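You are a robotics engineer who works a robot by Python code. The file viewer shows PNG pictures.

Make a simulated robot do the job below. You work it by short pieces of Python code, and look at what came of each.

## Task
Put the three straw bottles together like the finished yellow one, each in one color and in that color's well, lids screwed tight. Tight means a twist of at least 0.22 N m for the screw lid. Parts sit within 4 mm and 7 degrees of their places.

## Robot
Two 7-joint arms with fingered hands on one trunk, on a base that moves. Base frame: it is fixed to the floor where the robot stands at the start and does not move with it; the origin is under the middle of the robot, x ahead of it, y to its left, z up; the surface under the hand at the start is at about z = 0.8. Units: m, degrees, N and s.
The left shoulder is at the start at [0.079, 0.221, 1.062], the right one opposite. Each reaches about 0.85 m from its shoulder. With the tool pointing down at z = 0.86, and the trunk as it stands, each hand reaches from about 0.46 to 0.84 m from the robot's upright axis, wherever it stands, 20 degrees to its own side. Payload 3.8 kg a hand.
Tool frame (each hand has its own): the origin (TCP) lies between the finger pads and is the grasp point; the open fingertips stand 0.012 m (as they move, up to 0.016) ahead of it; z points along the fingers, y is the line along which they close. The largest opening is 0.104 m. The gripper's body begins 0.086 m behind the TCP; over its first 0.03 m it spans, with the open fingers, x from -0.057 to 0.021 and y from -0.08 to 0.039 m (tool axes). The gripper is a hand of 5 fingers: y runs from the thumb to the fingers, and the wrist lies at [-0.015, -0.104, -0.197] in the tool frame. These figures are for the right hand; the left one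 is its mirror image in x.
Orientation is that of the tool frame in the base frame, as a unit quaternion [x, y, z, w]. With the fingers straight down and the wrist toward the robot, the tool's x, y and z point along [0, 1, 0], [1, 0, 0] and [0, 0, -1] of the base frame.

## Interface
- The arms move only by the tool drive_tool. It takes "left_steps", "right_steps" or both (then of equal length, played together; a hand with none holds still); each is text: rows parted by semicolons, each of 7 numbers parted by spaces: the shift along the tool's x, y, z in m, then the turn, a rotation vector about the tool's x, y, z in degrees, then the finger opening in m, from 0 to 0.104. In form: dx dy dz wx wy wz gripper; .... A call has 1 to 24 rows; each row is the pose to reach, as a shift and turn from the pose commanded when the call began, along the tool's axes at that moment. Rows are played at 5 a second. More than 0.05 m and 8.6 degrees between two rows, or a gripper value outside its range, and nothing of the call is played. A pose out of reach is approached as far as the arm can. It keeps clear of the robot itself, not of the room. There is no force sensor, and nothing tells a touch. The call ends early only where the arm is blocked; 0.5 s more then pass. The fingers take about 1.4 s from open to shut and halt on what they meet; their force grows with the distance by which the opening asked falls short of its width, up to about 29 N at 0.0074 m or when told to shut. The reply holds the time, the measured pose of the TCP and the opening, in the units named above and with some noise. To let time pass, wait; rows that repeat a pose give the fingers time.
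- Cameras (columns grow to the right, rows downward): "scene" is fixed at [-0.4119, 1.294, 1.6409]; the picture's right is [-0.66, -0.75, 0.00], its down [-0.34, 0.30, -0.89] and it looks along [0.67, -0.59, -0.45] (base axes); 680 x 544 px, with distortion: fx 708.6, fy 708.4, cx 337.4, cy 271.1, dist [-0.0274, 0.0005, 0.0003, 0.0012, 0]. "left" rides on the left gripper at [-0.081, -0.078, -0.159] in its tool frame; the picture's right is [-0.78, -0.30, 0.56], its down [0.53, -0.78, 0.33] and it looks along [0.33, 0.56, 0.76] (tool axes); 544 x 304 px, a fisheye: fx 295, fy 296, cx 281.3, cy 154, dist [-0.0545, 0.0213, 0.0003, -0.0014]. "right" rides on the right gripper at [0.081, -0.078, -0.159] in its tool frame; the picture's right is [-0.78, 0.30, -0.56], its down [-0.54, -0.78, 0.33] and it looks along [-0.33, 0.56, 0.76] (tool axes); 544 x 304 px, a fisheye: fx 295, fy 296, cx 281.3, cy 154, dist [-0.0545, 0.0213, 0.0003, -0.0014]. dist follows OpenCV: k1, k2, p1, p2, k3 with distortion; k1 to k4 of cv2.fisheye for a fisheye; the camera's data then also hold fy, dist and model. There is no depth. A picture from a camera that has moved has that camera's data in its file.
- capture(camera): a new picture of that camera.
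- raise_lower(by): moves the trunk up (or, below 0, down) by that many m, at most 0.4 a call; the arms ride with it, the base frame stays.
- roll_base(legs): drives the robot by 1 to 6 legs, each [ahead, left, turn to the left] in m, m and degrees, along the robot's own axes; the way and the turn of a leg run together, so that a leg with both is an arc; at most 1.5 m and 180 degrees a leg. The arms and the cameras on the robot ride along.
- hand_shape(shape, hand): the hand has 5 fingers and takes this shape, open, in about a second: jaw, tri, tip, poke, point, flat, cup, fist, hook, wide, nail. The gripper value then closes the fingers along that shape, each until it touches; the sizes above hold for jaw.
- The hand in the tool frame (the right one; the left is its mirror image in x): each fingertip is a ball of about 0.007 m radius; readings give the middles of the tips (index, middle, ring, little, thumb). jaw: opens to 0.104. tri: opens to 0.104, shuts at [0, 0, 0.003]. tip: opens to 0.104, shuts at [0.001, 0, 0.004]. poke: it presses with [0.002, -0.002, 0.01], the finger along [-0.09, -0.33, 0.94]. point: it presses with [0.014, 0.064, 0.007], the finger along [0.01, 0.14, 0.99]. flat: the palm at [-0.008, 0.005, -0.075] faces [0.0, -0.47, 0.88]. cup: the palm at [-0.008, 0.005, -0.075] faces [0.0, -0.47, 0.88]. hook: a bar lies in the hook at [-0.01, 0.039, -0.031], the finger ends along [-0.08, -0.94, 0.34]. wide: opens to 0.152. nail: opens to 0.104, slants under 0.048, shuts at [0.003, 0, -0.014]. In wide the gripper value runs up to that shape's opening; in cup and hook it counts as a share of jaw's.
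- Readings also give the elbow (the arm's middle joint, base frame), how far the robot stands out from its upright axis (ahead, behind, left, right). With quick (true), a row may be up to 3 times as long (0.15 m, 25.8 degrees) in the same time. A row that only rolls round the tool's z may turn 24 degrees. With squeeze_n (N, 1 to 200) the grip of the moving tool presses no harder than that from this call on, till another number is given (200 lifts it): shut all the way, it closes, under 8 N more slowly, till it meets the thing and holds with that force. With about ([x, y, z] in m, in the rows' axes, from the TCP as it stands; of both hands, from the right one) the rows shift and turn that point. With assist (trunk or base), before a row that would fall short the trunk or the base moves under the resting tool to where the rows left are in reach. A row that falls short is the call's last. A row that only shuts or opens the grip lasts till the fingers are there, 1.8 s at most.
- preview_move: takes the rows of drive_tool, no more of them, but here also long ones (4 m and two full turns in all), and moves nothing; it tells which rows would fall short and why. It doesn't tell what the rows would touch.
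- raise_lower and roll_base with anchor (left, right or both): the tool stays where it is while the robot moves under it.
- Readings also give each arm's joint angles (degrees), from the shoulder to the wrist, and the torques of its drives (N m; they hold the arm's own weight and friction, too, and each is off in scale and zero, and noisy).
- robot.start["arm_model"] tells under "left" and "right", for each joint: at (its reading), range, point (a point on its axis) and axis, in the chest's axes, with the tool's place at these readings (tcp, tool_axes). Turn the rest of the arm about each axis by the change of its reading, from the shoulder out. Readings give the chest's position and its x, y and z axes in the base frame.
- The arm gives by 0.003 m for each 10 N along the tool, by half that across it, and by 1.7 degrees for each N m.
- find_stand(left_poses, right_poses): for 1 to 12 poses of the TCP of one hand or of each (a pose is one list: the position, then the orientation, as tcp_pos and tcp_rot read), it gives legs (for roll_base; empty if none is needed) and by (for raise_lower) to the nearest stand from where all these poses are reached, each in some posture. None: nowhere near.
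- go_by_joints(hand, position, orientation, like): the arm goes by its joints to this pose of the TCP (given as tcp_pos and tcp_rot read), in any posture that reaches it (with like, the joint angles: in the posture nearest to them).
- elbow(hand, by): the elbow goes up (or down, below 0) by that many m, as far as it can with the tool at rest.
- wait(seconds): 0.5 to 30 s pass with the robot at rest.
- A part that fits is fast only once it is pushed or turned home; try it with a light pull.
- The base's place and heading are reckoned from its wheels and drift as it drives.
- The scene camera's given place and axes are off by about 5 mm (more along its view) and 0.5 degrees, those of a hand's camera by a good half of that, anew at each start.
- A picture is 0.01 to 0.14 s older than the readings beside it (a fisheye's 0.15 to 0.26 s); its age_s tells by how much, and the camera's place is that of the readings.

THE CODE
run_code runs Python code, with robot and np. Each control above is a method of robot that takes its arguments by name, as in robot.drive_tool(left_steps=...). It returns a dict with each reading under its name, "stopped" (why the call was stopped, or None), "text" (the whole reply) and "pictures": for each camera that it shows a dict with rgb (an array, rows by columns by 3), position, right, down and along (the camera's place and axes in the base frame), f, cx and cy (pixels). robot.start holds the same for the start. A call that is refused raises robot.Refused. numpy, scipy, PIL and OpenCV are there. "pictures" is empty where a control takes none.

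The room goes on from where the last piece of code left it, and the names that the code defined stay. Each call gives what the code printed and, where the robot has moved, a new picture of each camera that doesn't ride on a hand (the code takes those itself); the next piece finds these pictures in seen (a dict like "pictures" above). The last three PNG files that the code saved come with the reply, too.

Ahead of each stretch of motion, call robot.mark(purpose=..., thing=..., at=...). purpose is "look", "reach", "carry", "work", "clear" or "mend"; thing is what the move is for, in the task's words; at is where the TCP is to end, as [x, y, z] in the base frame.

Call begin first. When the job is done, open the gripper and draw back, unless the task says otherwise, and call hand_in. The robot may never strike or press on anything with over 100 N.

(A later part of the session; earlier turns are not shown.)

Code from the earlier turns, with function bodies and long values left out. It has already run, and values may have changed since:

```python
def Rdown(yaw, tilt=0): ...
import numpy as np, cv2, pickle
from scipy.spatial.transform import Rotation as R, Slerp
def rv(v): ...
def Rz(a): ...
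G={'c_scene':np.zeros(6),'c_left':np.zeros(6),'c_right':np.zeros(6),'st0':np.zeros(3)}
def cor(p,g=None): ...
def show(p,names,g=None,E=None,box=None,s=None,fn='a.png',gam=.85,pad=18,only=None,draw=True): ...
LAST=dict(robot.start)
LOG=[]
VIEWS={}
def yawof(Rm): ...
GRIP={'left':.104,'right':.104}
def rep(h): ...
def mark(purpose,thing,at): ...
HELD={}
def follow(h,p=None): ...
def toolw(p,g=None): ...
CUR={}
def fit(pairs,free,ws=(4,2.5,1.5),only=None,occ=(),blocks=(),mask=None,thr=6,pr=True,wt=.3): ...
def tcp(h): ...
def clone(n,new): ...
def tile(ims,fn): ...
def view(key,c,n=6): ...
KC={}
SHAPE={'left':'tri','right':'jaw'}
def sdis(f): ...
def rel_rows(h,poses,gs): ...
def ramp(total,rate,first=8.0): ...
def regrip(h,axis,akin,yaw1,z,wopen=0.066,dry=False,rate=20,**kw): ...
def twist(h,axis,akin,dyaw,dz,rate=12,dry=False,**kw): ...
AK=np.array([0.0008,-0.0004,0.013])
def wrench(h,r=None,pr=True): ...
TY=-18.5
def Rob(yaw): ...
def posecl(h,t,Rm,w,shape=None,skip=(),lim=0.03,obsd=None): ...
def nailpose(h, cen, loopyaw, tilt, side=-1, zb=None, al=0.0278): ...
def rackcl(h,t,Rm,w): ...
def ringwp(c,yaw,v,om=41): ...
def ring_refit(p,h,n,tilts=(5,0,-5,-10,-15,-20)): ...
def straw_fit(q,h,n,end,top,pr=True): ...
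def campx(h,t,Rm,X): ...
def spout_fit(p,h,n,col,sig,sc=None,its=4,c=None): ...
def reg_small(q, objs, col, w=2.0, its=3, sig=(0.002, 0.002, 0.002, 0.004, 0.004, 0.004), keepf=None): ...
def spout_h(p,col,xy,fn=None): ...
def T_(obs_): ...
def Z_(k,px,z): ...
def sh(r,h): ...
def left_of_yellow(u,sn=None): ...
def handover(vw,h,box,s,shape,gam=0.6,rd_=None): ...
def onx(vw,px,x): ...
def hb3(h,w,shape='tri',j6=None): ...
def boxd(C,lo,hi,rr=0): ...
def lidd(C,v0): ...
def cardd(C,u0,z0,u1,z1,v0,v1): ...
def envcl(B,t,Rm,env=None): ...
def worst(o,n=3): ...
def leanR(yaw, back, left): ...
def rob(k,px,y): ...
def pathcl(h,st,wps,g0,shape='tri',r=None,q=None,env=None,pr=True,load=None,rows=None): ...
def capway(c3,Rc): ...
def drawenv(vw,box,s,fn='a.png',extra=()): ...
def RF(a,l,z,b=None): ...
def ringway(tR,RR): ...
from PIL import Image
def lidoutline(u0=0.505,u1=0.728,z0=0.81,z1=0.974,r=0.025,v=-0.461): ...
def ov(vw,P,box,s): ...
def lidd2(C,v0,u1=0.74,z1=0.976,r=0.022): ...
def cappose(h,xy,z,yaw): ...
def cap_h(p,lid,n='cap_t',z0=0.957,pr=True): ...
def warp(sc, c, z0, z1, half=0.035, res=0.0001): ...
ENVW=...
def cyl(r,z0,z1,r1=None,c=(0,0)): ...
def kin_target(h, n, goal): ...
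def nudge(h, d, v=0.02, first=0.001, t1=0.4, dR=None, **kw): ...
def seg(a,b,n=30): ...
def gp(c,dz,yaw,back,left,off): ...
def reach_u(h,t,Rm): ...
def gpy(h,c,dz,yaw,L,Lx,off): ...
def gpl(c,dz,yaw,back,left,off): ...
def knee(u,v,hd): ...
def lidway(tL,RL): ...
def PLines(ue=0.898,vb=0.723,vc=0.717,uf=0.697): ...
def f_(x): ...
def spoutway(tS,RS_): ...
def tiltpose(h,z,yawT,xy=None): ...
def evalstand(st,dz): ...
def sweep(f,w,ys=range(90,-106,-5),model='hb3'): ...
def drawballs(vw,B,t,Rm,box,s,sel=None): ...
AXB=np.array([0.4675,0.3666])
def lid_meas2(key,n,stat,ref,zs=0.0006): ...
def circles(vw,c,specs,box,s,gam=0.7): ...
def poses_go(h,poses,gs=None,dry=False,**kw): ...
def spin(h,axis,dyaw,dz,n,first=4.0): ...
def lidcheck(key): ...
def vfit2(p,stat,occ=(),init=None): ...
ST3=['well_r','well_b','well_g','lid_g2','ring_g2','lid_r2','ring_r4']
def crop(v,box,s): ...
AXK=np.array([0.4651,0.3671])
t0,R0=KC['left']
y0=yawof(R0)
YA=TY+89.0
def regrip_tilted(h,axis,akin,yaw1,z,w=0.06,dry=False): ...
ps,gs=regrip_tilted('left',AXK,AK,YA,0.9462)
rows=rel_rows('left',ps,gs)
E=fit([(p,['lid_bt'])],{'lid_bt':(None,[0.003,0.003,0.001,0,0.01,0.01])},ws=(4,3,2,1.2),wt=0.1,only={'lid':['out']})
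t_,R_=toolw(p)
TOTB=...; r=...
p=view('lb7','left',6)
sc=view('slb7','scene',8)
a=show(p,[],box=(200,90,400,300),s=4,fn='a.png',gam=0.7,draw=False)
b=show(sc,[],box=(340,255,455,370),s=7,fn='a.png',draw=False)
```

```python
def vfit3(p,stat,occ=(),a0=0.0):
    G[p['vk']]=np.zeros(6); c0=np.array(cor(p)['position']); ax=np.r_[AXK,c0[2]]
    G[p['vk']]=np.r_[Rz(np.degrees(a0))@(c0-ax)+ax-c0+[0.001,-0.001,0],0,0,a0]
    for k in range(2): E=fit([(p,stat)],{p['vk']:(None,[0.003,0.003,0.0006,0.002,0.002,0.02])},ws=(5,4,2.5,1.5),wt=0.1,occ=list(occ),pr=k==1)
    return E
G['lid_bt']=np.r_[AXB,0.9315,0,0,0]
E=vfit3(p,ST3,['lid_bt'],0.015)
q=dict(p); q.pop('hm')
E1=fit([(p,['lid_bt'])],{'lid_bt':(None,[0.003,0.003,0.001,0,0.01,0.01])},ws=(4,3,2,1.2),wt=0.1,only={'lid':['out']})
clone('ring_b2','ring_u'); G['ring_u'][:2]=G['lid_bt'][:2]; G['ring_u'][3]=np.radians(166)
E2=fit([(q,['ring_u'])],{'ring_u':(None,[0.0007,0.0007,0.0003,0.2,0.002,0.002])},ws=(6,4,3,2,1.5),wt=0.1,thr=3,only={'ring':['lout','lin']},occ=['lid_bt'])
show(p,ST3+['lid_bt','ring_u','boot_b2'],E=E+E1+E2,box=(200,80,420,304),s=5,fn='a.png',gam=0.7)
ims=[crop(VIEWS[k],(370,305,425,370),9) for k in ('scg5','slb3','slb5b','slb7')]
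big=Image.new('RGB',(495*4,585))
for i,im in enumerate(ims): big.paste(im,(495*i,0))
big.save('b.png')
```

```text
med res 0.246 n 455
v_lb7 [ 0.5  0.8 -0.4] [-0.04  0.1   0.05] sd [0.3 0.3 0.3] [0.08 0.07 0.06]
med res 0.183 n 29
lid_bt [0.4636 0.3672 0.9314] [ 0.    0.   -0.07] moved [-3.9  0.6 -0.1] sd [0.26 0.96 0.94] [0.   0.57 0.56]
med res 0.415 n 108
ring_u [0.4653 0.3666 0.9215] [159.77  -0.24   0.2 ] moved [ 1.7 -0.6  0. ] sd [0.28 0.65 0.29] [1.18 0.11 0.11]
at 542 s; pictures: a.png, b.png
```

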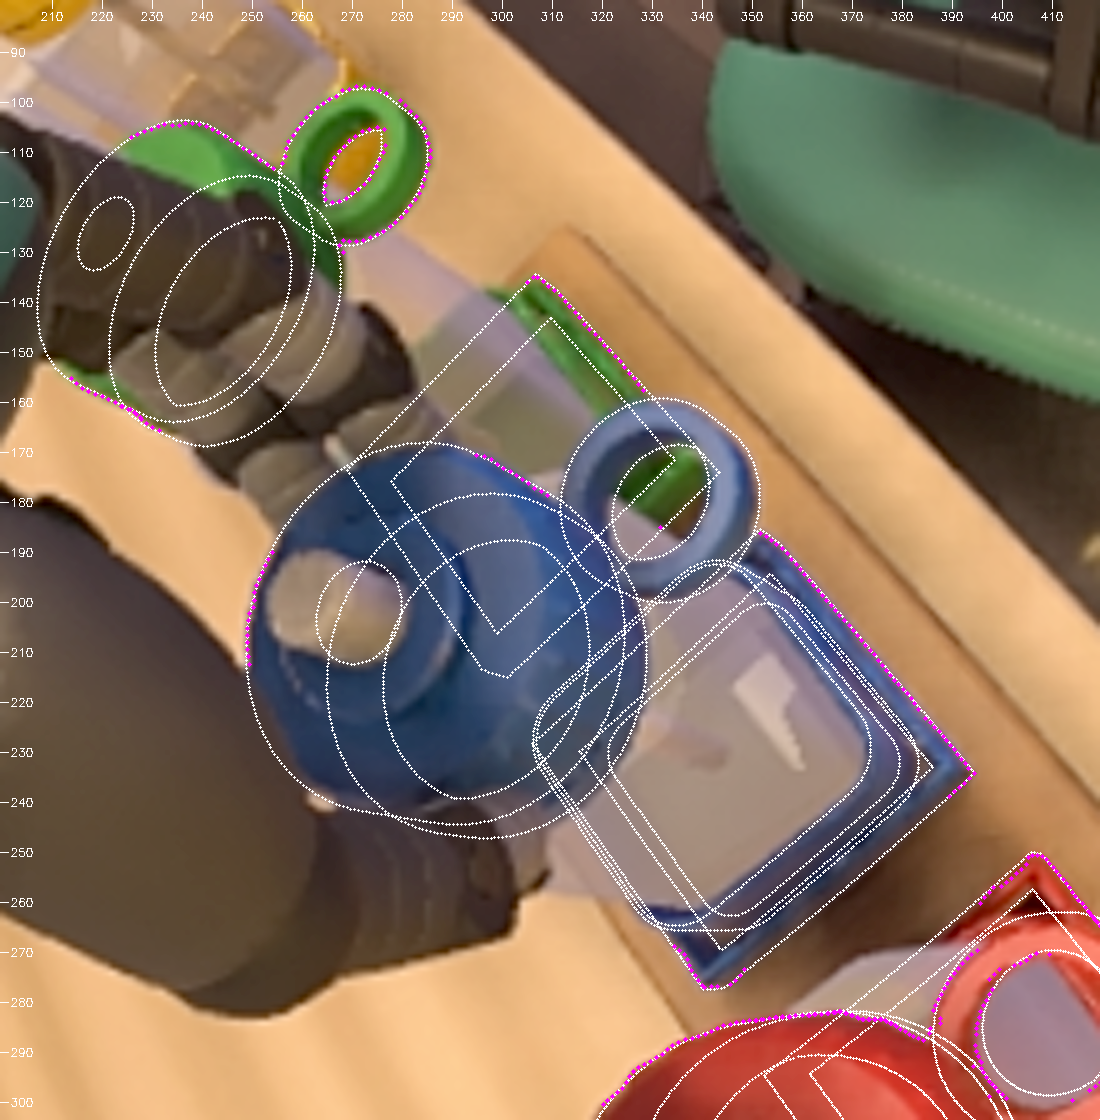

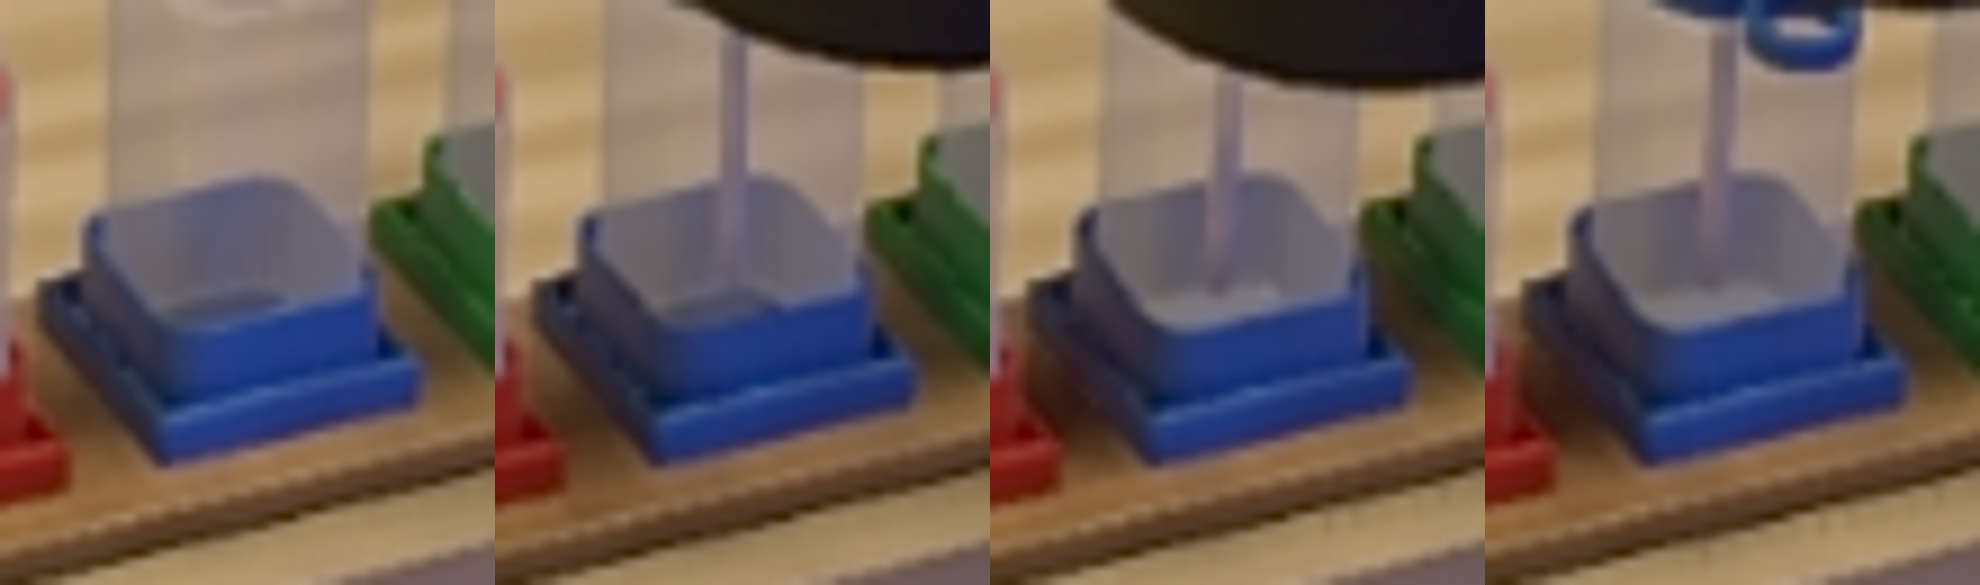

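```python
AXK=np.array([0.4661,0.3668]); AKB=np.array([-0.0007,-0.0004,0.013])
mark('work','blue lid',np.r_[AXK,0.9428])
r=regrip('left',AXK,AKB,YA,0.9440,wopen=0.06)
w0=wrench('left')
if r is not None:
    r=twist('left',AXK,AKB,-194,-0.0014)
    if r is not None: TOTB+=194; wrench('left')
print(TOTB,LAST['left_joint torques'])
```

```text
left t=547.4 tcp [0.4648 0.3676 0.9437] yaw 70.68 tilt [ 0.12 -0.05] grip 0.0418 q [119.4, 48.9, -110.8, 118.2, 73.3, -105.7, 134.1] tq [12.59, -1.67, 6.67, -1.19, -0.61, -0.54, 0.02]
   actual-cmd mm [-0.8  0.2 -0.3] deg [-0.05 -0.12  0.18] stopped None tips [[-0.0093, 0.0286, 0.0043], [0.0095, 0.0263, 0.003], [0.0251, -0.0069, -0.0581], [0.0366, -0.0073, -0.0636], [0.0001, -0.0302, 0.0025]]
F [-0.4  0.3  0.3] M [-0.11 -0.01 -0.05] sdMz 0.10 d [-0.81 -0.04  0.05 -0.06 -0.06 -0.03  0.02]
left t=551.6 tcp [0.4673 0.3657 0.9437] yaw -123.26 tilt [-0.2 -0.1] grip 0.0388 q [111.0, 55.0, -105.7, 85.9, 134.4, -88.9, -97.1] tq [12.6, -1.67, 5.75, -0.45, 0.32, -0.79, -0.13]
   actual-cmd mm [ 0.9 -0.4  1.1] deg [-0.1   0.2   0.24] stopped None tips [[-0.008, 0.0281, 0.0042], [0.0094, 0.0215, 0.0021], [0.0244, -0.0035, -0.0656], [0.0365, -0.0066, -0.0708], [-0.0034, -0.0264, 0.0024]]
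F [ 1.3 -1.2  2.2] M [-0.03 -0.23  0.37] sdMz 0.10 d [-1.85 -0.16 -1.23  0.34 -0.29 -0.74 -0.13]
758 [12.6, -1.67, 5.75, -0.45, 0.32, -0.79, -0.13]
at 552 s; pictures: scene
```

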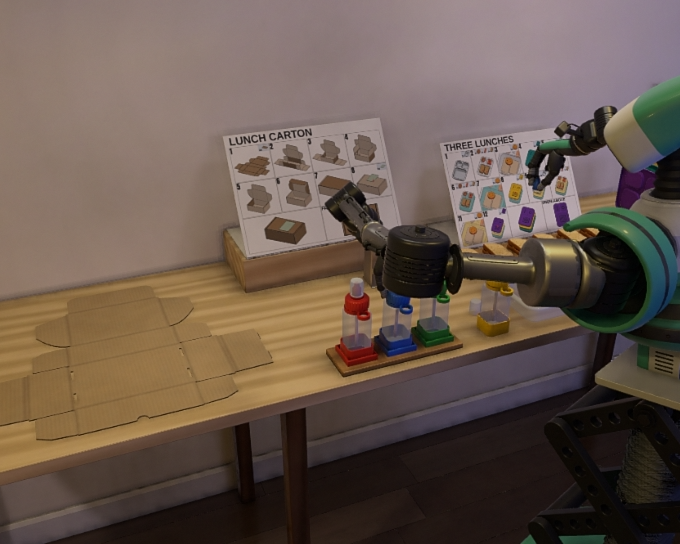

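```python
import inspect
print(HELD, GRIP, SHAPE)
print(tcp('left')); print(tcp('right'))
print(wrench('left'))
print(sdis(twist)[:3000])
```

```text
{'left': ('lid_bh', array([ 0.0012, -0.0018,  0.0151]), array([[-0.717 ,  0.6816, -0.146 ],
       [ 0.6842,  0.7282,  0.0396],
       [ 0.1333, -0.0715, -0.9885]])), 'right': ('spout_bh', array([-0.0013,  0.0019,  0.0133]), array([[ 0.9841,  0.0702,  0.1634],
       [ 0.0475, -0.9892,  0.1389],
       [ 0.1714, -0.1289, -0.9767]]))} {'left': 0.0, 'right': 0.0} {'left': 'tri', 'right': 'tri'}
(array([0.4673, 0.3657, 0.9437]), array([[ 0.8362, -0.5485, -0.0035],
       [-0.5485, -0.8362, -0.0017],
       [-0.002 ,  0.0033, -1.    ]]))
(array([ 0.4701, -0.1101,  1.0573]), array([[ 0.2792,  0.9373,  0.2085],
       [ 0.9393, -0.3117,  0.1432],
       [ 0.1992,  0.1559, -0.9675]]))
F [ 1.3 -1.2  2.2] M [-0.03 -0.23  0.37] sdMz 0.10 d [-1.85 -0.16 -1.23  0.34 -0.29 -0.74 -0.13]
[ 1.2628 -1.2265  2.2368 -0.0296 -0.2324  0.3658]
KC h [] UNPACK_SEQUENCE:2 STORE_FAST_STORE_FAST:p0, R0 yawof R0 call1 ->y0 ramp LOAD_FAST_LOAD_FAST:dyaw, rate min #6.0 rate call2 #('first',) CALL_KW:3 ->ys LOAD_FAST_LOAD_FAST:p0, R0 np .r_ akin #None #2 BINARY_SLICE: #0 BUILD_TUPLE:2 [] op@ op+ ->c0 BUILD_LIST:0 ->poses enumerate ys call1 GET_ITER: FOR_ITER:to L2 UNPACK_SEQUENCE:2 STORE_FAST_STORE_FAST:i, y min #1 i #1 op+ #5 op/ call2 ->b Rdown LOAD_FAST_LOAD_FAST:y0, y op+ call1 ->Rm np .r_ c0 #None #2 BINARY_SLICE: np .array|self axis #None #2 BINARY_SLICE: call1 c0 #None #2 BINARY_SLICE: op- b op* op+ c0 #2 [] LOAD_FAST_LOAD_FAST:dz, y op* dyaw op/ op+ BUILD_TUPLE:2 [] ->c poses .append|self c Rm np .r_ akin #None #2 BINARY_SLICE: #0 BUILD_TUPLE:2 [] op@ op- Rm BUILD_TUPLE:2 call1 POP_TOP: JUMP_BACKWARD:to L1 END_FOR: POP_TOP: runrows h rel_rows LOAD_FAST_LOAD_FAST:h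, poses GRIP h [] BUILD_LIST:1 len poses call1 op* call3 poses #-1 [] dry BUILD_TUPLE:4 BUILD_MAP:0 kw DICT_MERGE:1 CALL_FUNCTION_EX:1 RETURN_VALUE:
at 552 s; pictures: none, as the robot has not moved
```

```python
mark('work','blue lid',[0.4673,0.3657,0.9436])
r=twist('left',AXK,AKB,-10,-0.0001)
rep('left')
w=wrench('left')
p,R=tcp('left'); print(yawof(R), yawof(KC['left'][1]))
```

```text
left t=552.5 tcp [0.4674 0.3646 0.9429] yaw -133.04 tilt [ 0.09 -0.24] grip 0.0381 q [109.8, 51.7, -104.5, 82.9, 133.4, -94.4, -104.7] tq [12.75, -1.18, 5.79, -0.49, 0.16, -0.96, -0.23]
   actual-cmd mm [ 1.  -1.4  0.4] deg [-0.24 -0.09  0.46] stopped None tips [[-0.0072, 0.0271, 0.0042], [0.0083, 0.0206, 0.0039], [0.0244, -0.0035, -0.0656], [0.0365, -0.0066, -0.0708], [-0.0027, -0.0266, 0.0035]]
left t=552.5 tcp [0.4674 0.3646 0.9429] yaw -133.04 tilt [ 0.09 -0.24] grip 0.0381 q [109.8, 51.7, -104.5, 82.9, 133.4, -94.4, -104.7] tq [12.75, -1.18, 5.79, -0.49, 0.16, -0.96, -0.23]
F [ 1.2 -1.9  2. ] M [-0.04 -0.18  0.47] sdMz 0.09 d [-2.17  0.13 -1.03  0.3  -0.42 -0.81 -0.23]
-133.04116926356875 -133.5
at 552 s; pictures: scene
```

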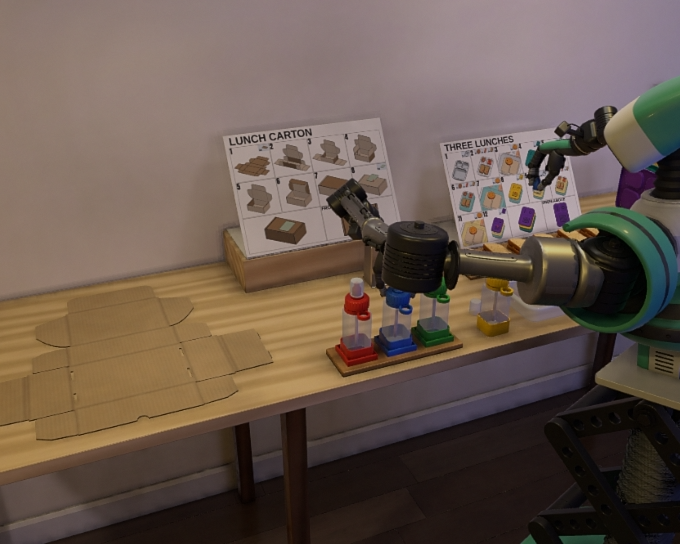

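```python
am=robot.start['arm_model']['left']
print([ (j['range']) for j in am['joints']] if 'joints' in am else am.keys())
print(len(LOG)); 
for e in LOG[-6:]:
    print(str(e)[:400])
p=view('bl_t1','left',4)
print(type(p))
try:
    twist('left',AXK,AKB,-8,-0.0001,dry=True)
except Exception as e: print(e)
```

```text
dict_keys(['at', 'range', 'point', 'axis', 'slides', 'tcp', 'tool_axes'])
215
{'stopped': None, 'text': "clock: 533.1\nleft_tcp_pos: [0.4614, 0.3543, 0.9454]\nleft_tcp_rot: [0.958, -0.287, 0.002, 0.0]\nleft_grip_width: 0.0372\nleft_shape: tri\nleft_fingertips: [[-0.0088, 0.0263, 0.0045], [0.0085, 0.0245, 0.0026], [0.0251, -0.0045, -0.0651], [0.0371, -0.0062, -0.0701], [-0.0005, -0.0293, 0.0037]]\nleft_joint angles: [110.4, 57.3, -100.5, 88.5, 132.6, -90.6, -93.6]\nleft_join
{'stopped': None, 'text': "clock: 538.0\nleft_tcp_pos: [0.4634, 0.3549, 0.9447]\nleft_tcp_rot: [0.174, 0.985, 0.0, -0.001]\nleft_grip_width: 0.0413\nleft_shape: tri\nleft_fingertips: [[-0.0088, 0.0271, 0.0034], [0.0092, 0.0273, 0.0045], [0.0253, -0.0065, -0.0581], [0.0365, -0.0079, -0.0641], [0.0002, -0.0288, 0.0037]]\nleft_joint angles: [120.0, 49.3, -109.0, 118.3, 73.9, -107.4, 133.3]\nleft_join
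{'stopped': None, 'text': "clock: 542.2\nleft_tcp_pos: [0.4619, 0.3556, 0.9447]\nleft_tcp_rot: [0.958, -0.287, 0.001, 0.003]\nleft_grip_width: 0.0391\nleft_shape: tri\nleft_fingertips: [[-0.0082, 0.0261, 0.0037], [0.0083, 0.0249, 0.0041], [0.0247, -0.0049, -0.0643], [0.037, -0.0048, -0.0698], [0.0002, -0.0288, 0.0037]]\nleft_joint angles: [112.7, 56.7, -104.8, 87.9, 134.4, -89.3, -95.4]\nleft_join
{'stopped': None, 'text': "clock: 547.4\nleft_tcp_pos: [0.463, 0.3559, 0.9432]\nleft_tcp_rot: [0.175, 0.985, 0.0, 0.001]\nleft_grip_width: 0.0418\nleft_shape: tri\nleft_fingertips: [[-0.0093, 0.0286, 0.0043], [0.0095, 0.0263, 0.003], [0.0251, -0.0069, -0.0581], [0.0366, -0.0073, -0.0636], [0.0001, -0.0302, 0.0025]]\nleft_joint angles: [119.4, 48.9, -110.8, 118.2, 73.3, -105.7, 134.1]\nleft_joint t
{'stopped': None, 'text': "clock: 551.6\nleft_tcp_pos: [0.4653, 0.3537, 0.9441]\nleft_tcp_rot: [0.956, -0.293, -0.001, 0.001]\nleft_grip_width: 0.0388\nleft_shape: tri\nleft_fingertips: [[-0.008, 0.0281, 0.0042], [0.0094, 0.0215, 0.0021], [0.0244, -0.0035, -0.0656], [0.0365, -0.0066, -0.0708], [-0.0034, -0.0264, 0.0024]]\nleft_joint angles: [111.0, 55.0, -105.7, 85.9, 134.4, -88.9, -97.1]\nleft_jo
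{'stopped': None, 'text': "clock: 552.5\nleft_tcp_pos: [0.4651, 0.3531, 0.9425]\nleft_tcp_rot: [0.928, -0.373, 0.002, 0.002]\nleft_grip_width: 0.0381\nleft_shape: tri\nleft_fingertips: [[-0.0072, 0.0271, 0.0042], [0.0083, 0.0206, 0.0039], [0.0244, -0.0035, -0.0656], [0.0365, -0.0066, -0.0708], [-0.0027, -0.0266, 0.0035]]\nleft_joint angles: [109.8, 51.7, -104.5, 82.9, 133.4, -94.4, -104.7]\nleft_j
Traceback (most recent call last):
  File "code392", line 6, in <module>
    p=view('bl_t1','left',4)
AttributeError: 'numpy.ndarray' object has no attribute 'from_quat'
at 552 s; pictures: none, as the robot has not moved
```

```python
from scipy.spatial.transform import Rotation as R
print(am['range'])
pv=view('bl_t1','left',4)
import re
for i,e in enumerate(LOG):
    t=e['text']
    try:
        tq=e['left_joint torques'] if 'left_joint torques' in e else None
    except: tq=None
print([k for k in LOG[-1].keys()])
try:
    twist('left',AXK,AKB,-8,-0.0001,dry=True)
except Exception as e: print(e)
from PIL import Image
Image.fromarray(pv['rgb'].astype(np.uint8)).resize((1088,608),Image.LANCZOS).save('a.png')
```

```text
[[-66.0, 170.0], [-23.0, 147.0], [-147.0, 147.0], [2.0, 144.0], [-164.0, 164.0], [-115.0, 115.0], [-172.0, 172.0]]
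['stopped', 'text', 'clock', 'left_tcp_pos', 'left_tcp_rot', 'left_grip_width', 'left_shape', 'left_fingertips', 'left_joint angles', 'left_joint torques', 'left_elbow', 'right_tcp_pos', 'right_tcp_rot', 'right_grip_width', 'right_shape', 'right_fingertips', 'right_joint angles', 'right_joint torques', 'right_elbow', "left joints allow a turn about the tool's z of", 'trunk travel left (down, up)', 'robot x, y, heading', 'stands out', 'chest position', 'chest axes']
2 every row is in reach
at 552 s; pictures: scene, a.png
```

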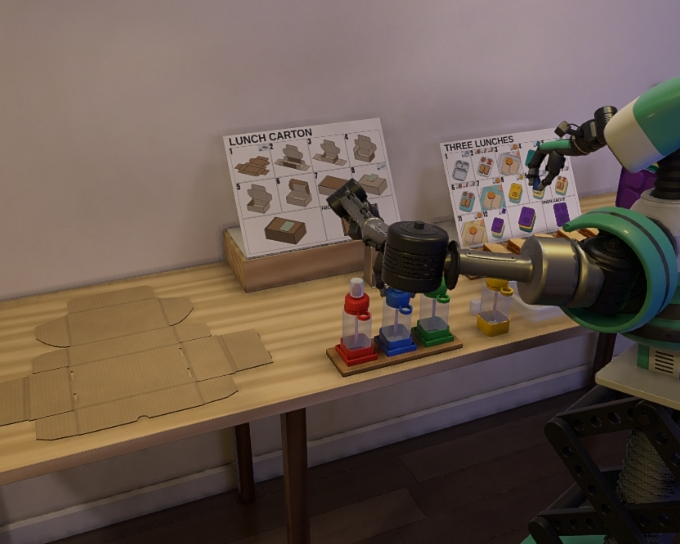

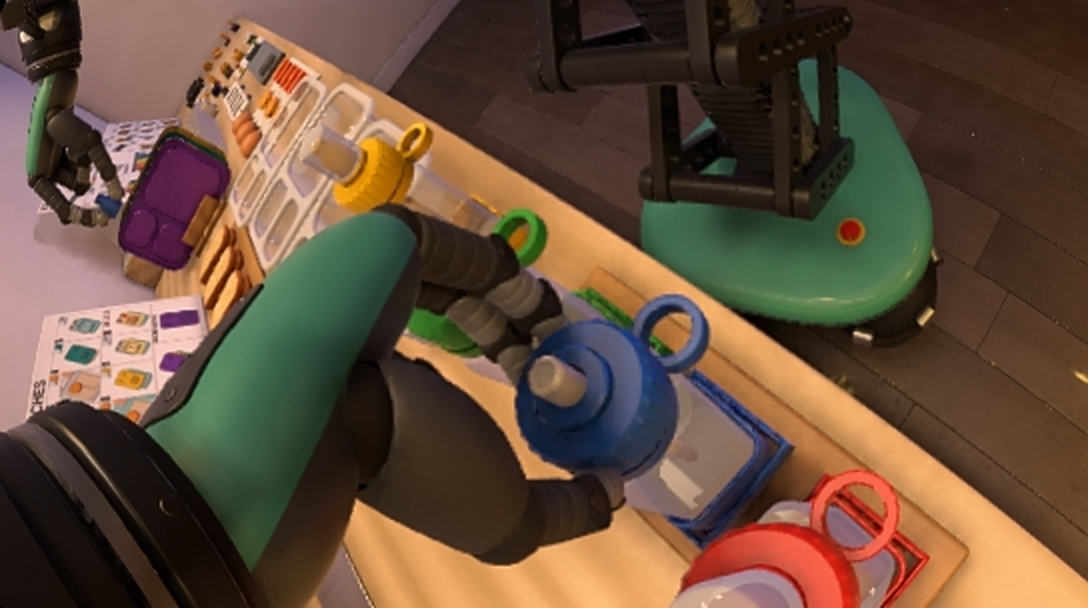

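```python
for i,e in enumerate(LOG):
    q=e['left_joint angles']; tq=e['left_joint torques']
    Rm=R.from_quat(e['left_tcp_rot']).as_matrix()
    z=e['left_tcp_pos'][2]
    if 0.935<z<0.955 and e['left_grip_width']<0.05 and Rm[2,2]<-0.995:
        print(i,e['clock'],np.round(e['left_tcp_pos'],4),'yaw %.1f'%yawof(Rm),'w',e['left_grip_width'],'tq',tq[4:],'tips',e['left_fingertips'][0][:2],e['left_fingertips'][1][:2],e['left_fingertips'][4][:2])
```

```text
22 48.1 [0.4994 0.4496 0.9434] yaw -17.6 w 0.0378 tq [0.18, 0.81, 0.01] tips [-0.0095, 0.0261] [0.0077, 0.0263] [-0.0004, -0.033]
51 112.0 [0.4732 0.4603 0.945 ] yaw 70.4 w 0.0151 tq [-0.83, -0.17, -0.03] tips [-0.0026, 0.0129] [0.0087, -0.0023] [-0.0021, -0.0175]
68 148.5 [0.4946 0.4493 0.9503] yaw 87.8 w 0.0391 tq [-0.56, -0.12, 0.01] tips [-0.0089, 0.0257] [0.0088, 0.0251] [-0.0007, -0.0294]
69 149.9 [0.4952 0.4508 0.9487] yaw 88.2 w 0.0397 tq [0.03, -0.14, -0.13] tips [-0.0078, 0.0264] [0.009, 0.0246] [-0.0007, -0.0294]
70 154.9 [0.4954 0.4489 0.9465] yaw -89.8 w 0.0391 tq [0.44, 0.23, -0.12] tips [-0.0078, 0.0264] [0.009, 0.0246] [0.001, -0.0301]
71 160.2 [0.4961 0.451  0.946 ] yaw 95.0 w 0.0407 tq [-0.64, -0.21, 0.02] tips [-0.0088, 0.027] [0.0086, 0.0255] [-0.0006, -0.0303]
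72 164.5 [0.4967 0.4486 0.9436] yaw -110.3 w 0.038 tq [0.57, -0.26, -0.08] tips [-0.0088, 0.0254] [0.0093, 0.0261] [-0.0003, -0.0292]
73 170.2 [0.4955 0.4498 0.945 ] yaw 95.0 w 0.0403 tq [-0.67, -0.25, 0.01] tips [-0.0085, 0.0261] [0.009, 0.0256] [-0.0003, -0.0292]
74 174.5 [0.4953 0.4508 0.9429] yaw -110.1 w 0.0396 tq [0.35, -0.56, 0.01] tips [-0.0085, 0.0261] [0.009, 0.0256] [-0.0003, -0.0292]
75 180.2 [0.4965 0.4496 0.944 ] yaw 90.0 w 0.04 tq [-0.69, -0.24, 0.01] tips [-0.0085, 0.0261] [0.0088, 0.0262] [-0.0003, -0.0292]
76 182.0 [0.4966 0.4495 0.9439] yaw 29.8 w 0.0395 tq [-0.55, 0.55, -0.03] tips [-0.0085, 0.0261] [0.0088, 0.0262] [-0.0008, -0.0289]
77 184.0 [0.4967 0.4495 0.9429] yaw -10.0 w 0.0392 tq [0.05, 0.93, 0.02] tips [-0.0085, 0.0261] [0.0088, 0.0262] [0.0004, -0.0281]
78 185.4 [0.4954 0.448  0.9423] yaw -50.0 w 0.0392 tq [0.86, 0.25, -0.05] tips [-0.0085, 0.0261] [0.0093, 0.0259] [-0.0022, -0.0295]
79 186.8 [0.4953 0.4485 0.9423] yaw -89.1 w 0.0385 tq [0.48, -0.09, -0.52] tips [-0.0088, 0.0248] [0.0099, 0.025] [-0.0072, -0.0282]
111 263.6 [0.4753 0.3551 0.946 ] yaw -19.4 w 0.0381 tq [-0.17, 0.71, 0.03] tips [-0.0099, 0.0269] [0.0091, 0.027] [-0.0008, -0.0318]
137 332.9 [0.4394 0.2732 0.9503] yaw 68.9 w 0.0375 tq [-0.34, -0.72, -0.01] tips [-0.0088, 0.0261] [0.0089, 0.0254] [-0.0004, -0.0288]
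138 334.2 [0.4396 0.2738 0.9476] yaw 69.0 w 0.0375 tq [0.07, -0.43, -0.07] tips [-0.0088, 0.0261] [0.0094, 0.0242] [-0.0004, -0.0288]
139 338.0 [0.4446 0.271  0.9466] yaw -122.8 w 0.0369 tq [-0.1, -0.11, -0.08] tips [-0.009, 0.0253] [0.0094, 0.0242] [-0.0004, -0.0288]
140 343.7 [0.4458 0.2729 0.9459] yaw 69.2 w 0.0405 tq [-0.44, -0.73, -0.02] tips [-0.009, 0.0253] [0.0078, 0.0264] [-0.0004, -0.0288]
141 347.6 [0.4417 0.2739 0.9446] yaw -120.7 w 0.0392 tq [0.26, 0.06, -0.01] tips [-0.009, 0.0253] [0.0078, 0.0264] [-0.0009, -0.0291]
142 352.9 [0.4438 0.2746 0.9454] yaw 69.1 w 0.0408 tq [-0.48, -0.63, 0.02] tips [-0.0086, 0.0254] [0.0074, 0.0258] [0.0004, -0.0305]
143 356.7 [0.4415 0.2724 0.9446] yaw -120.9 w 0.0378 tq [0.21, -0.27, -0.06] tips [-0.0095, 0.0246] [0.0092, 0.0249] [0.0009, -0.0291]
144 362.4 [0.4435 0.272  0.9439] yaw 69.3 w 0.0391 tq [-0.45, -0.68, -0.02] tips [-0.0095, 0.0246] [0.0089, 0.0252] [0.0, -0.0312]
145 366.8 [0.4417 0.2725 0.9425] yaw -116.0 w 0.0359 tq [-0.04, 0.0, -0.46] tips [-0.0077, 0.023] [0.0094, 0.0245] [-0.0053, -0.0282]
208 529.0 [0.4639 0.3566 0.9457] yaw 70.0 w 0.04 tq [-0.57, -0.49, 0.04] tips [-0.0092, 0.0269] [0.0082, 0.0266] [-0.0005, -0.0293]
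209 533.1 [0.4614 0.3543 0.9454] yaw -123.4 w 0.0372 tq [0.52, -0.18, -0.01] tips [-0.0088, 0.0263] [0.0085, 0.0245] [-0.0005, -0.0293]
210 538.0 [0.4634 0.3549 0.9447] yaw 70.0 w 0.0413 tq [-0.61, -0.51, 0.04] tips [-0.0088, 0.0271] [0.0092, 0.0273] [0.0002, -0.0288]
211 542.2 [0.4619 0.3556 0.9447] yaw -123.4 w 0.0391 tq [0.59, -0.23, 0.05] tips [-0.0082, 0.0261] [0.0083, 0.0249] [0.0002, -0.0288]
212 547.4 [0.463  0.3559 0.9432] yaw 69.9 w 0.0418 tq [-0.61, -0.54, 0.02] tips [-0.0093, 0.0286] [0.0095, 0.0263] [0.0001, -0.0302]
213 551.6 [0.4653 0.3537 0.9441] yaw -124.1 w 0.0388 tq [0.32, -0.79, -0.13] tips [-0.008, 0.0281] [0.0094, 0.0215] [-0.0034, -0.0264]
214 552.5 [0.4651 0.3531 0.9425] yaw -133.8 w 0.0381 tq [0.16, -0.96, -0.23] tips [-0.0072, 0.0271] [0.0083, 0.0206] [-0.0027, -0.0266]
at 552 s; pictures: none, as the robot has not moved
```

```python
mark('work','blue lid',[0.4673,0.3657,0.943])
r=twist('left',AXK,AKB,-12,-0.0001,squeeze_n=18)
w=wrench('left')
p,Rm=tcp('left'); print(yawof(Rm), yawof(KC['left'][1]))
pv=view('bl_t2','left',4)
Image.fromarray(pv['rgb'].astype(np.uint8)).resize((1088,608),Image.LANCZOS).save('a.png')
```

```text
left t=553.5 tcp [0.4668 0.3665 0.9421] yaw -145.53 tilt [-0.01  0.07] grip 0.0137 q [109.4, 47.7, -105.1, 80.0, 131.6, -100.6, -114.5] tq [15.73, -1.35, 6.55, -0.66, 0.61, -0.29, 0.04]
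   actual-cmd mm [ 0.6  0.3 -0. ] deg [ 0.13  0.02 -0.06] stopped None tips [[-0.0079, 0.008, 0.001], [0.0091, 0.0075, 0.0013], [0.0244, -0.0035, -0.0656], [0.0365, -0.0066, -0.0708], [-0.0008, -0.0032, -0.0018]]
F [ 0.5  0.5 -0.1] M [-0.04  0.03 -0.03] sdMz 0.08 d [ 0.31 -0.18 -0.04  0.2   0.09 -0.01  0.04]
-145.5667074325246 -145.5
at 554 s; pictures: scene, a.png
```

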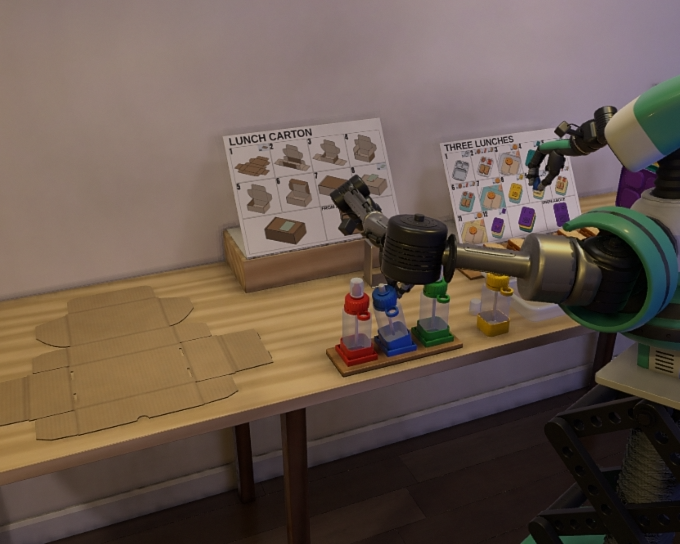

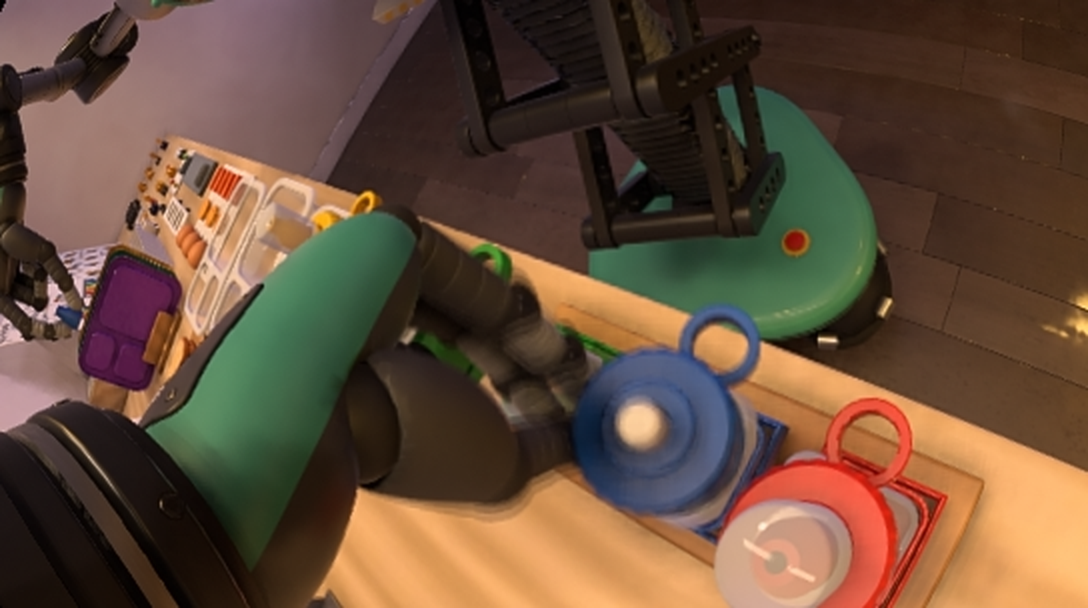

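```python
import time
pv=view('bl_t3','left',4)
sc=view('sc_t3','scene',6)
Image.fromarray(pv['rgb'].astype(np.uint8)).resize((1632,912),Image.LANCZOS).save('a.png')
Image.fromarray(sc['rgb'].astype(np.uint8)).crop((320,250,480,380)).resize((1280,1040),Image.LANCZOS).save('b.png')
pr=view('rt_t3','right',4)
Image.fromarray(pr['rgb'].astype(np.uint8)).resize((1632,912),Image.LANCZOS).save('c.png')
rep('left')
```

```text
left t=553.5 tcp [0.4668 0.3664 0.9422] yaw -145.52 tilt [-0.05  0.16] grip 0.0137 q [109.4, 47.7, -105.1, 80.0, 131.6, -100.6, -114.5] tq [15.73, -1.35, 6.55, -0.66, 0.61, -0.29, 0.04]
at 554 s; pictures: a.png, b.png, c.png
```

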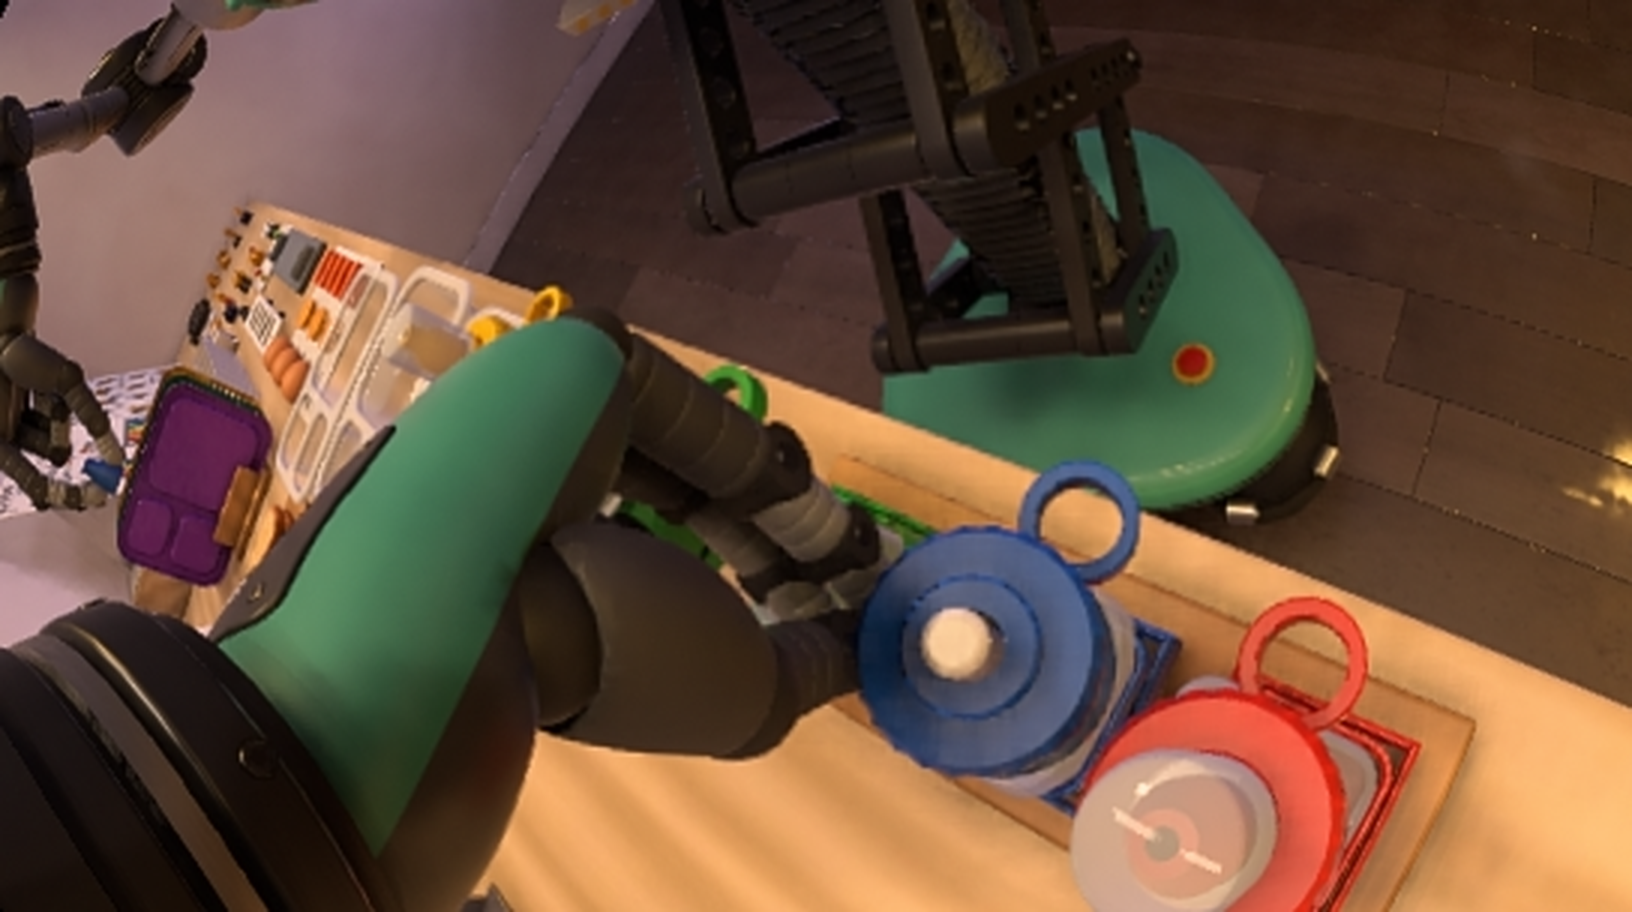

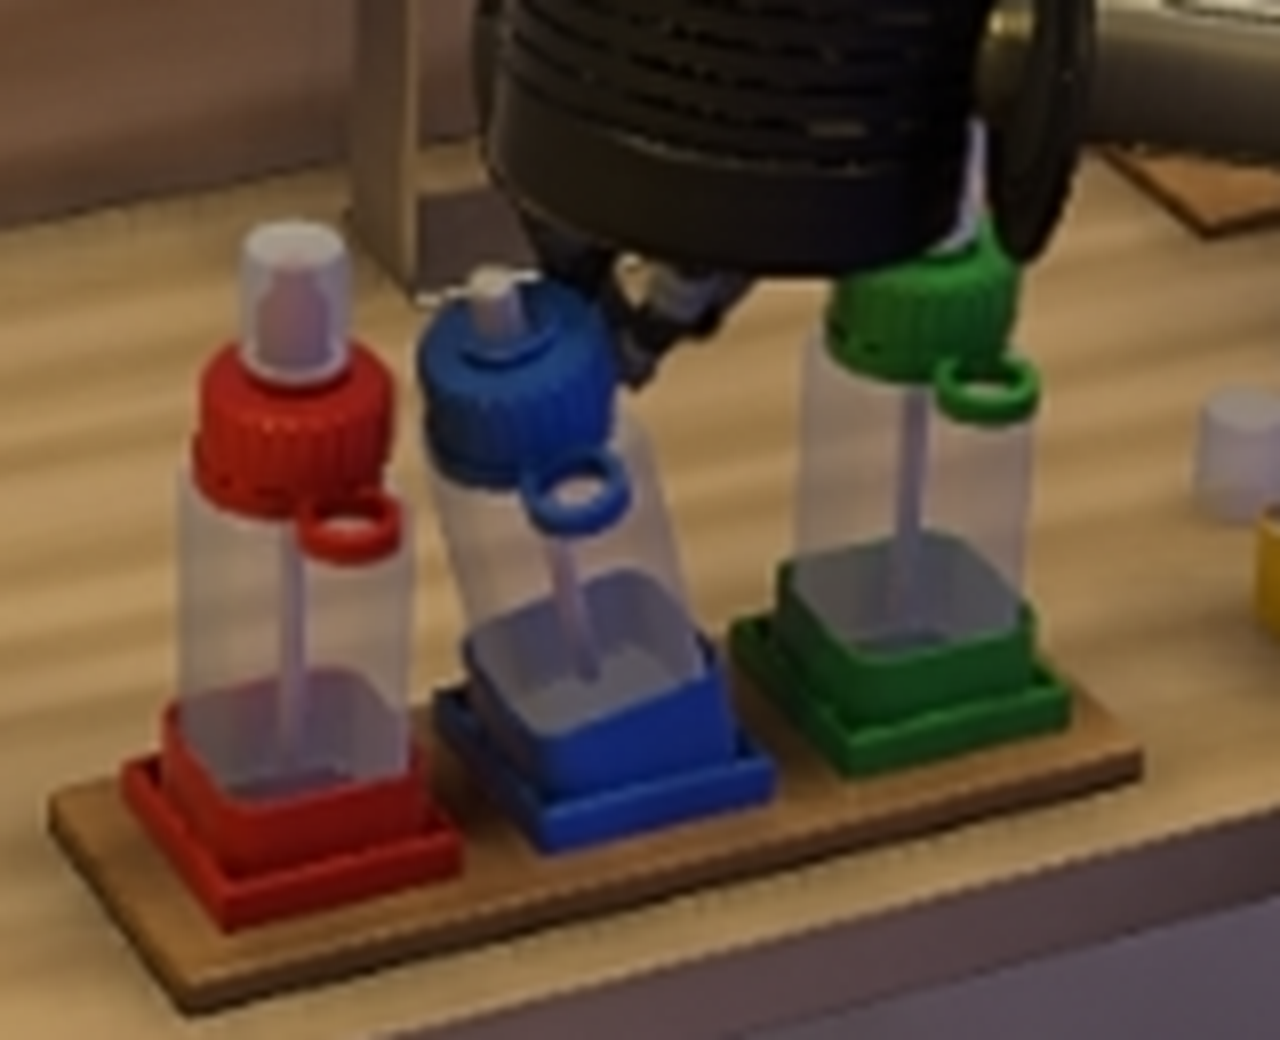

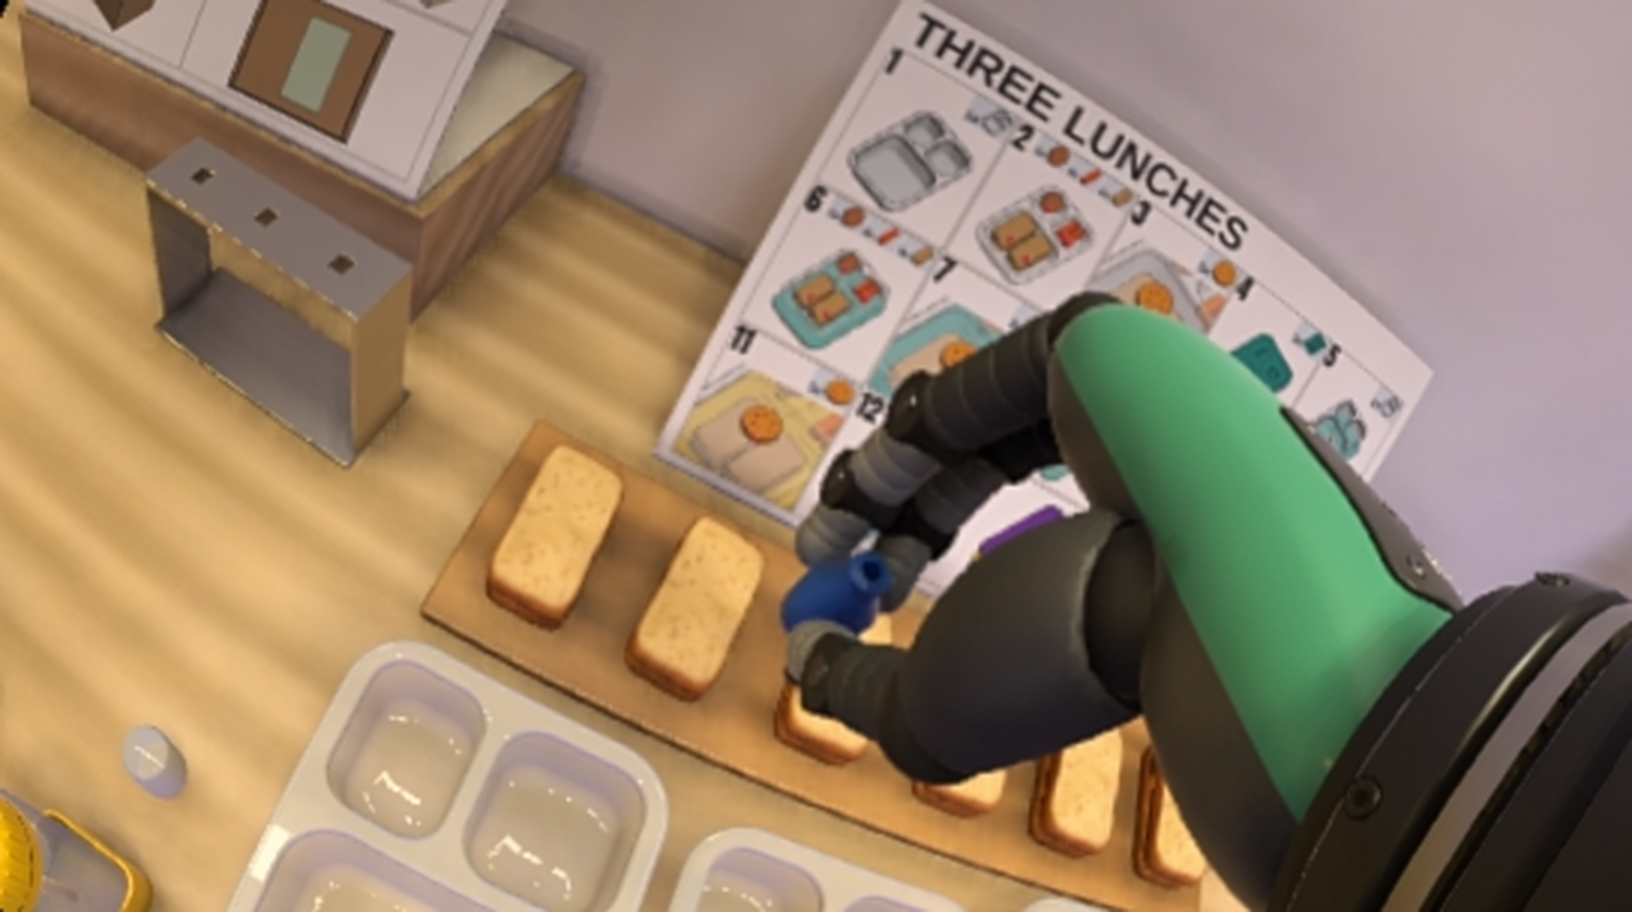

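```python
print([k for k in CUR.keys()])
for n in ['lid_bt','lid_bh','lid_g2','ring_b2','bottle_b','spout_bh']:
    if n in CUR: print(n, str(CUR[n])[:300])
print(sdis(clone)[:1200])
print(sdis(vfit3)[:2500])
```

```text
['left', 'right']
G n [] .copy|self call0 G new STORE_SUBSCR: new RETURN_VALUE:
np .zeros|self #6 call1 G p #'vk' [] STORE_SUBSCR: np .array|self cor p call1 #'position' [] call1 ->c0 np .r_ AXK c0 #2 [] BUILD_TUPLE:2 [] ->ax np .r_ Rz np .degrees|self a0 call1 call1 LOAD_FAST_LOAD_FAST:c0, ax op- op@ ax op+ c0 op- BUILD_LIST:0 #(0.001, -0.001, 0) LIST_EXTEND:1 op+ #0 #0 a0 BUILD_TUPLE:4 [] G p #'vk' [] STORE_SUBSCR: range #2 call1 GET_ITER: FOR_ITER:to L2 ->k fit LOAD_FAST_LOAD_FAST:p, stat BUILD_TUPLE:2 BUILD_LIST:1 p #'vk' [] #None BUILD_LIST:0 #(0.003, 0.003, 0.0006, 0.002, 0.002, 0.02) LIST_EXTEND:1 BUILD_TUPLE:2 BUILD_MAP:1 #(5, 4, 2.5, 1.5) #0.1 list occ call1 k #1 COMPARE_OP:== #('ws', 'wt', 'occ', 'pr') CALL_KW:6 ->E JUMP_BACKWARD:to L1 END_FOR: POP_TOP: LOAD_FAST_CHECK:E RETURN_VALUE:
at 554 s; pictures: none, as the robot has not moved
```

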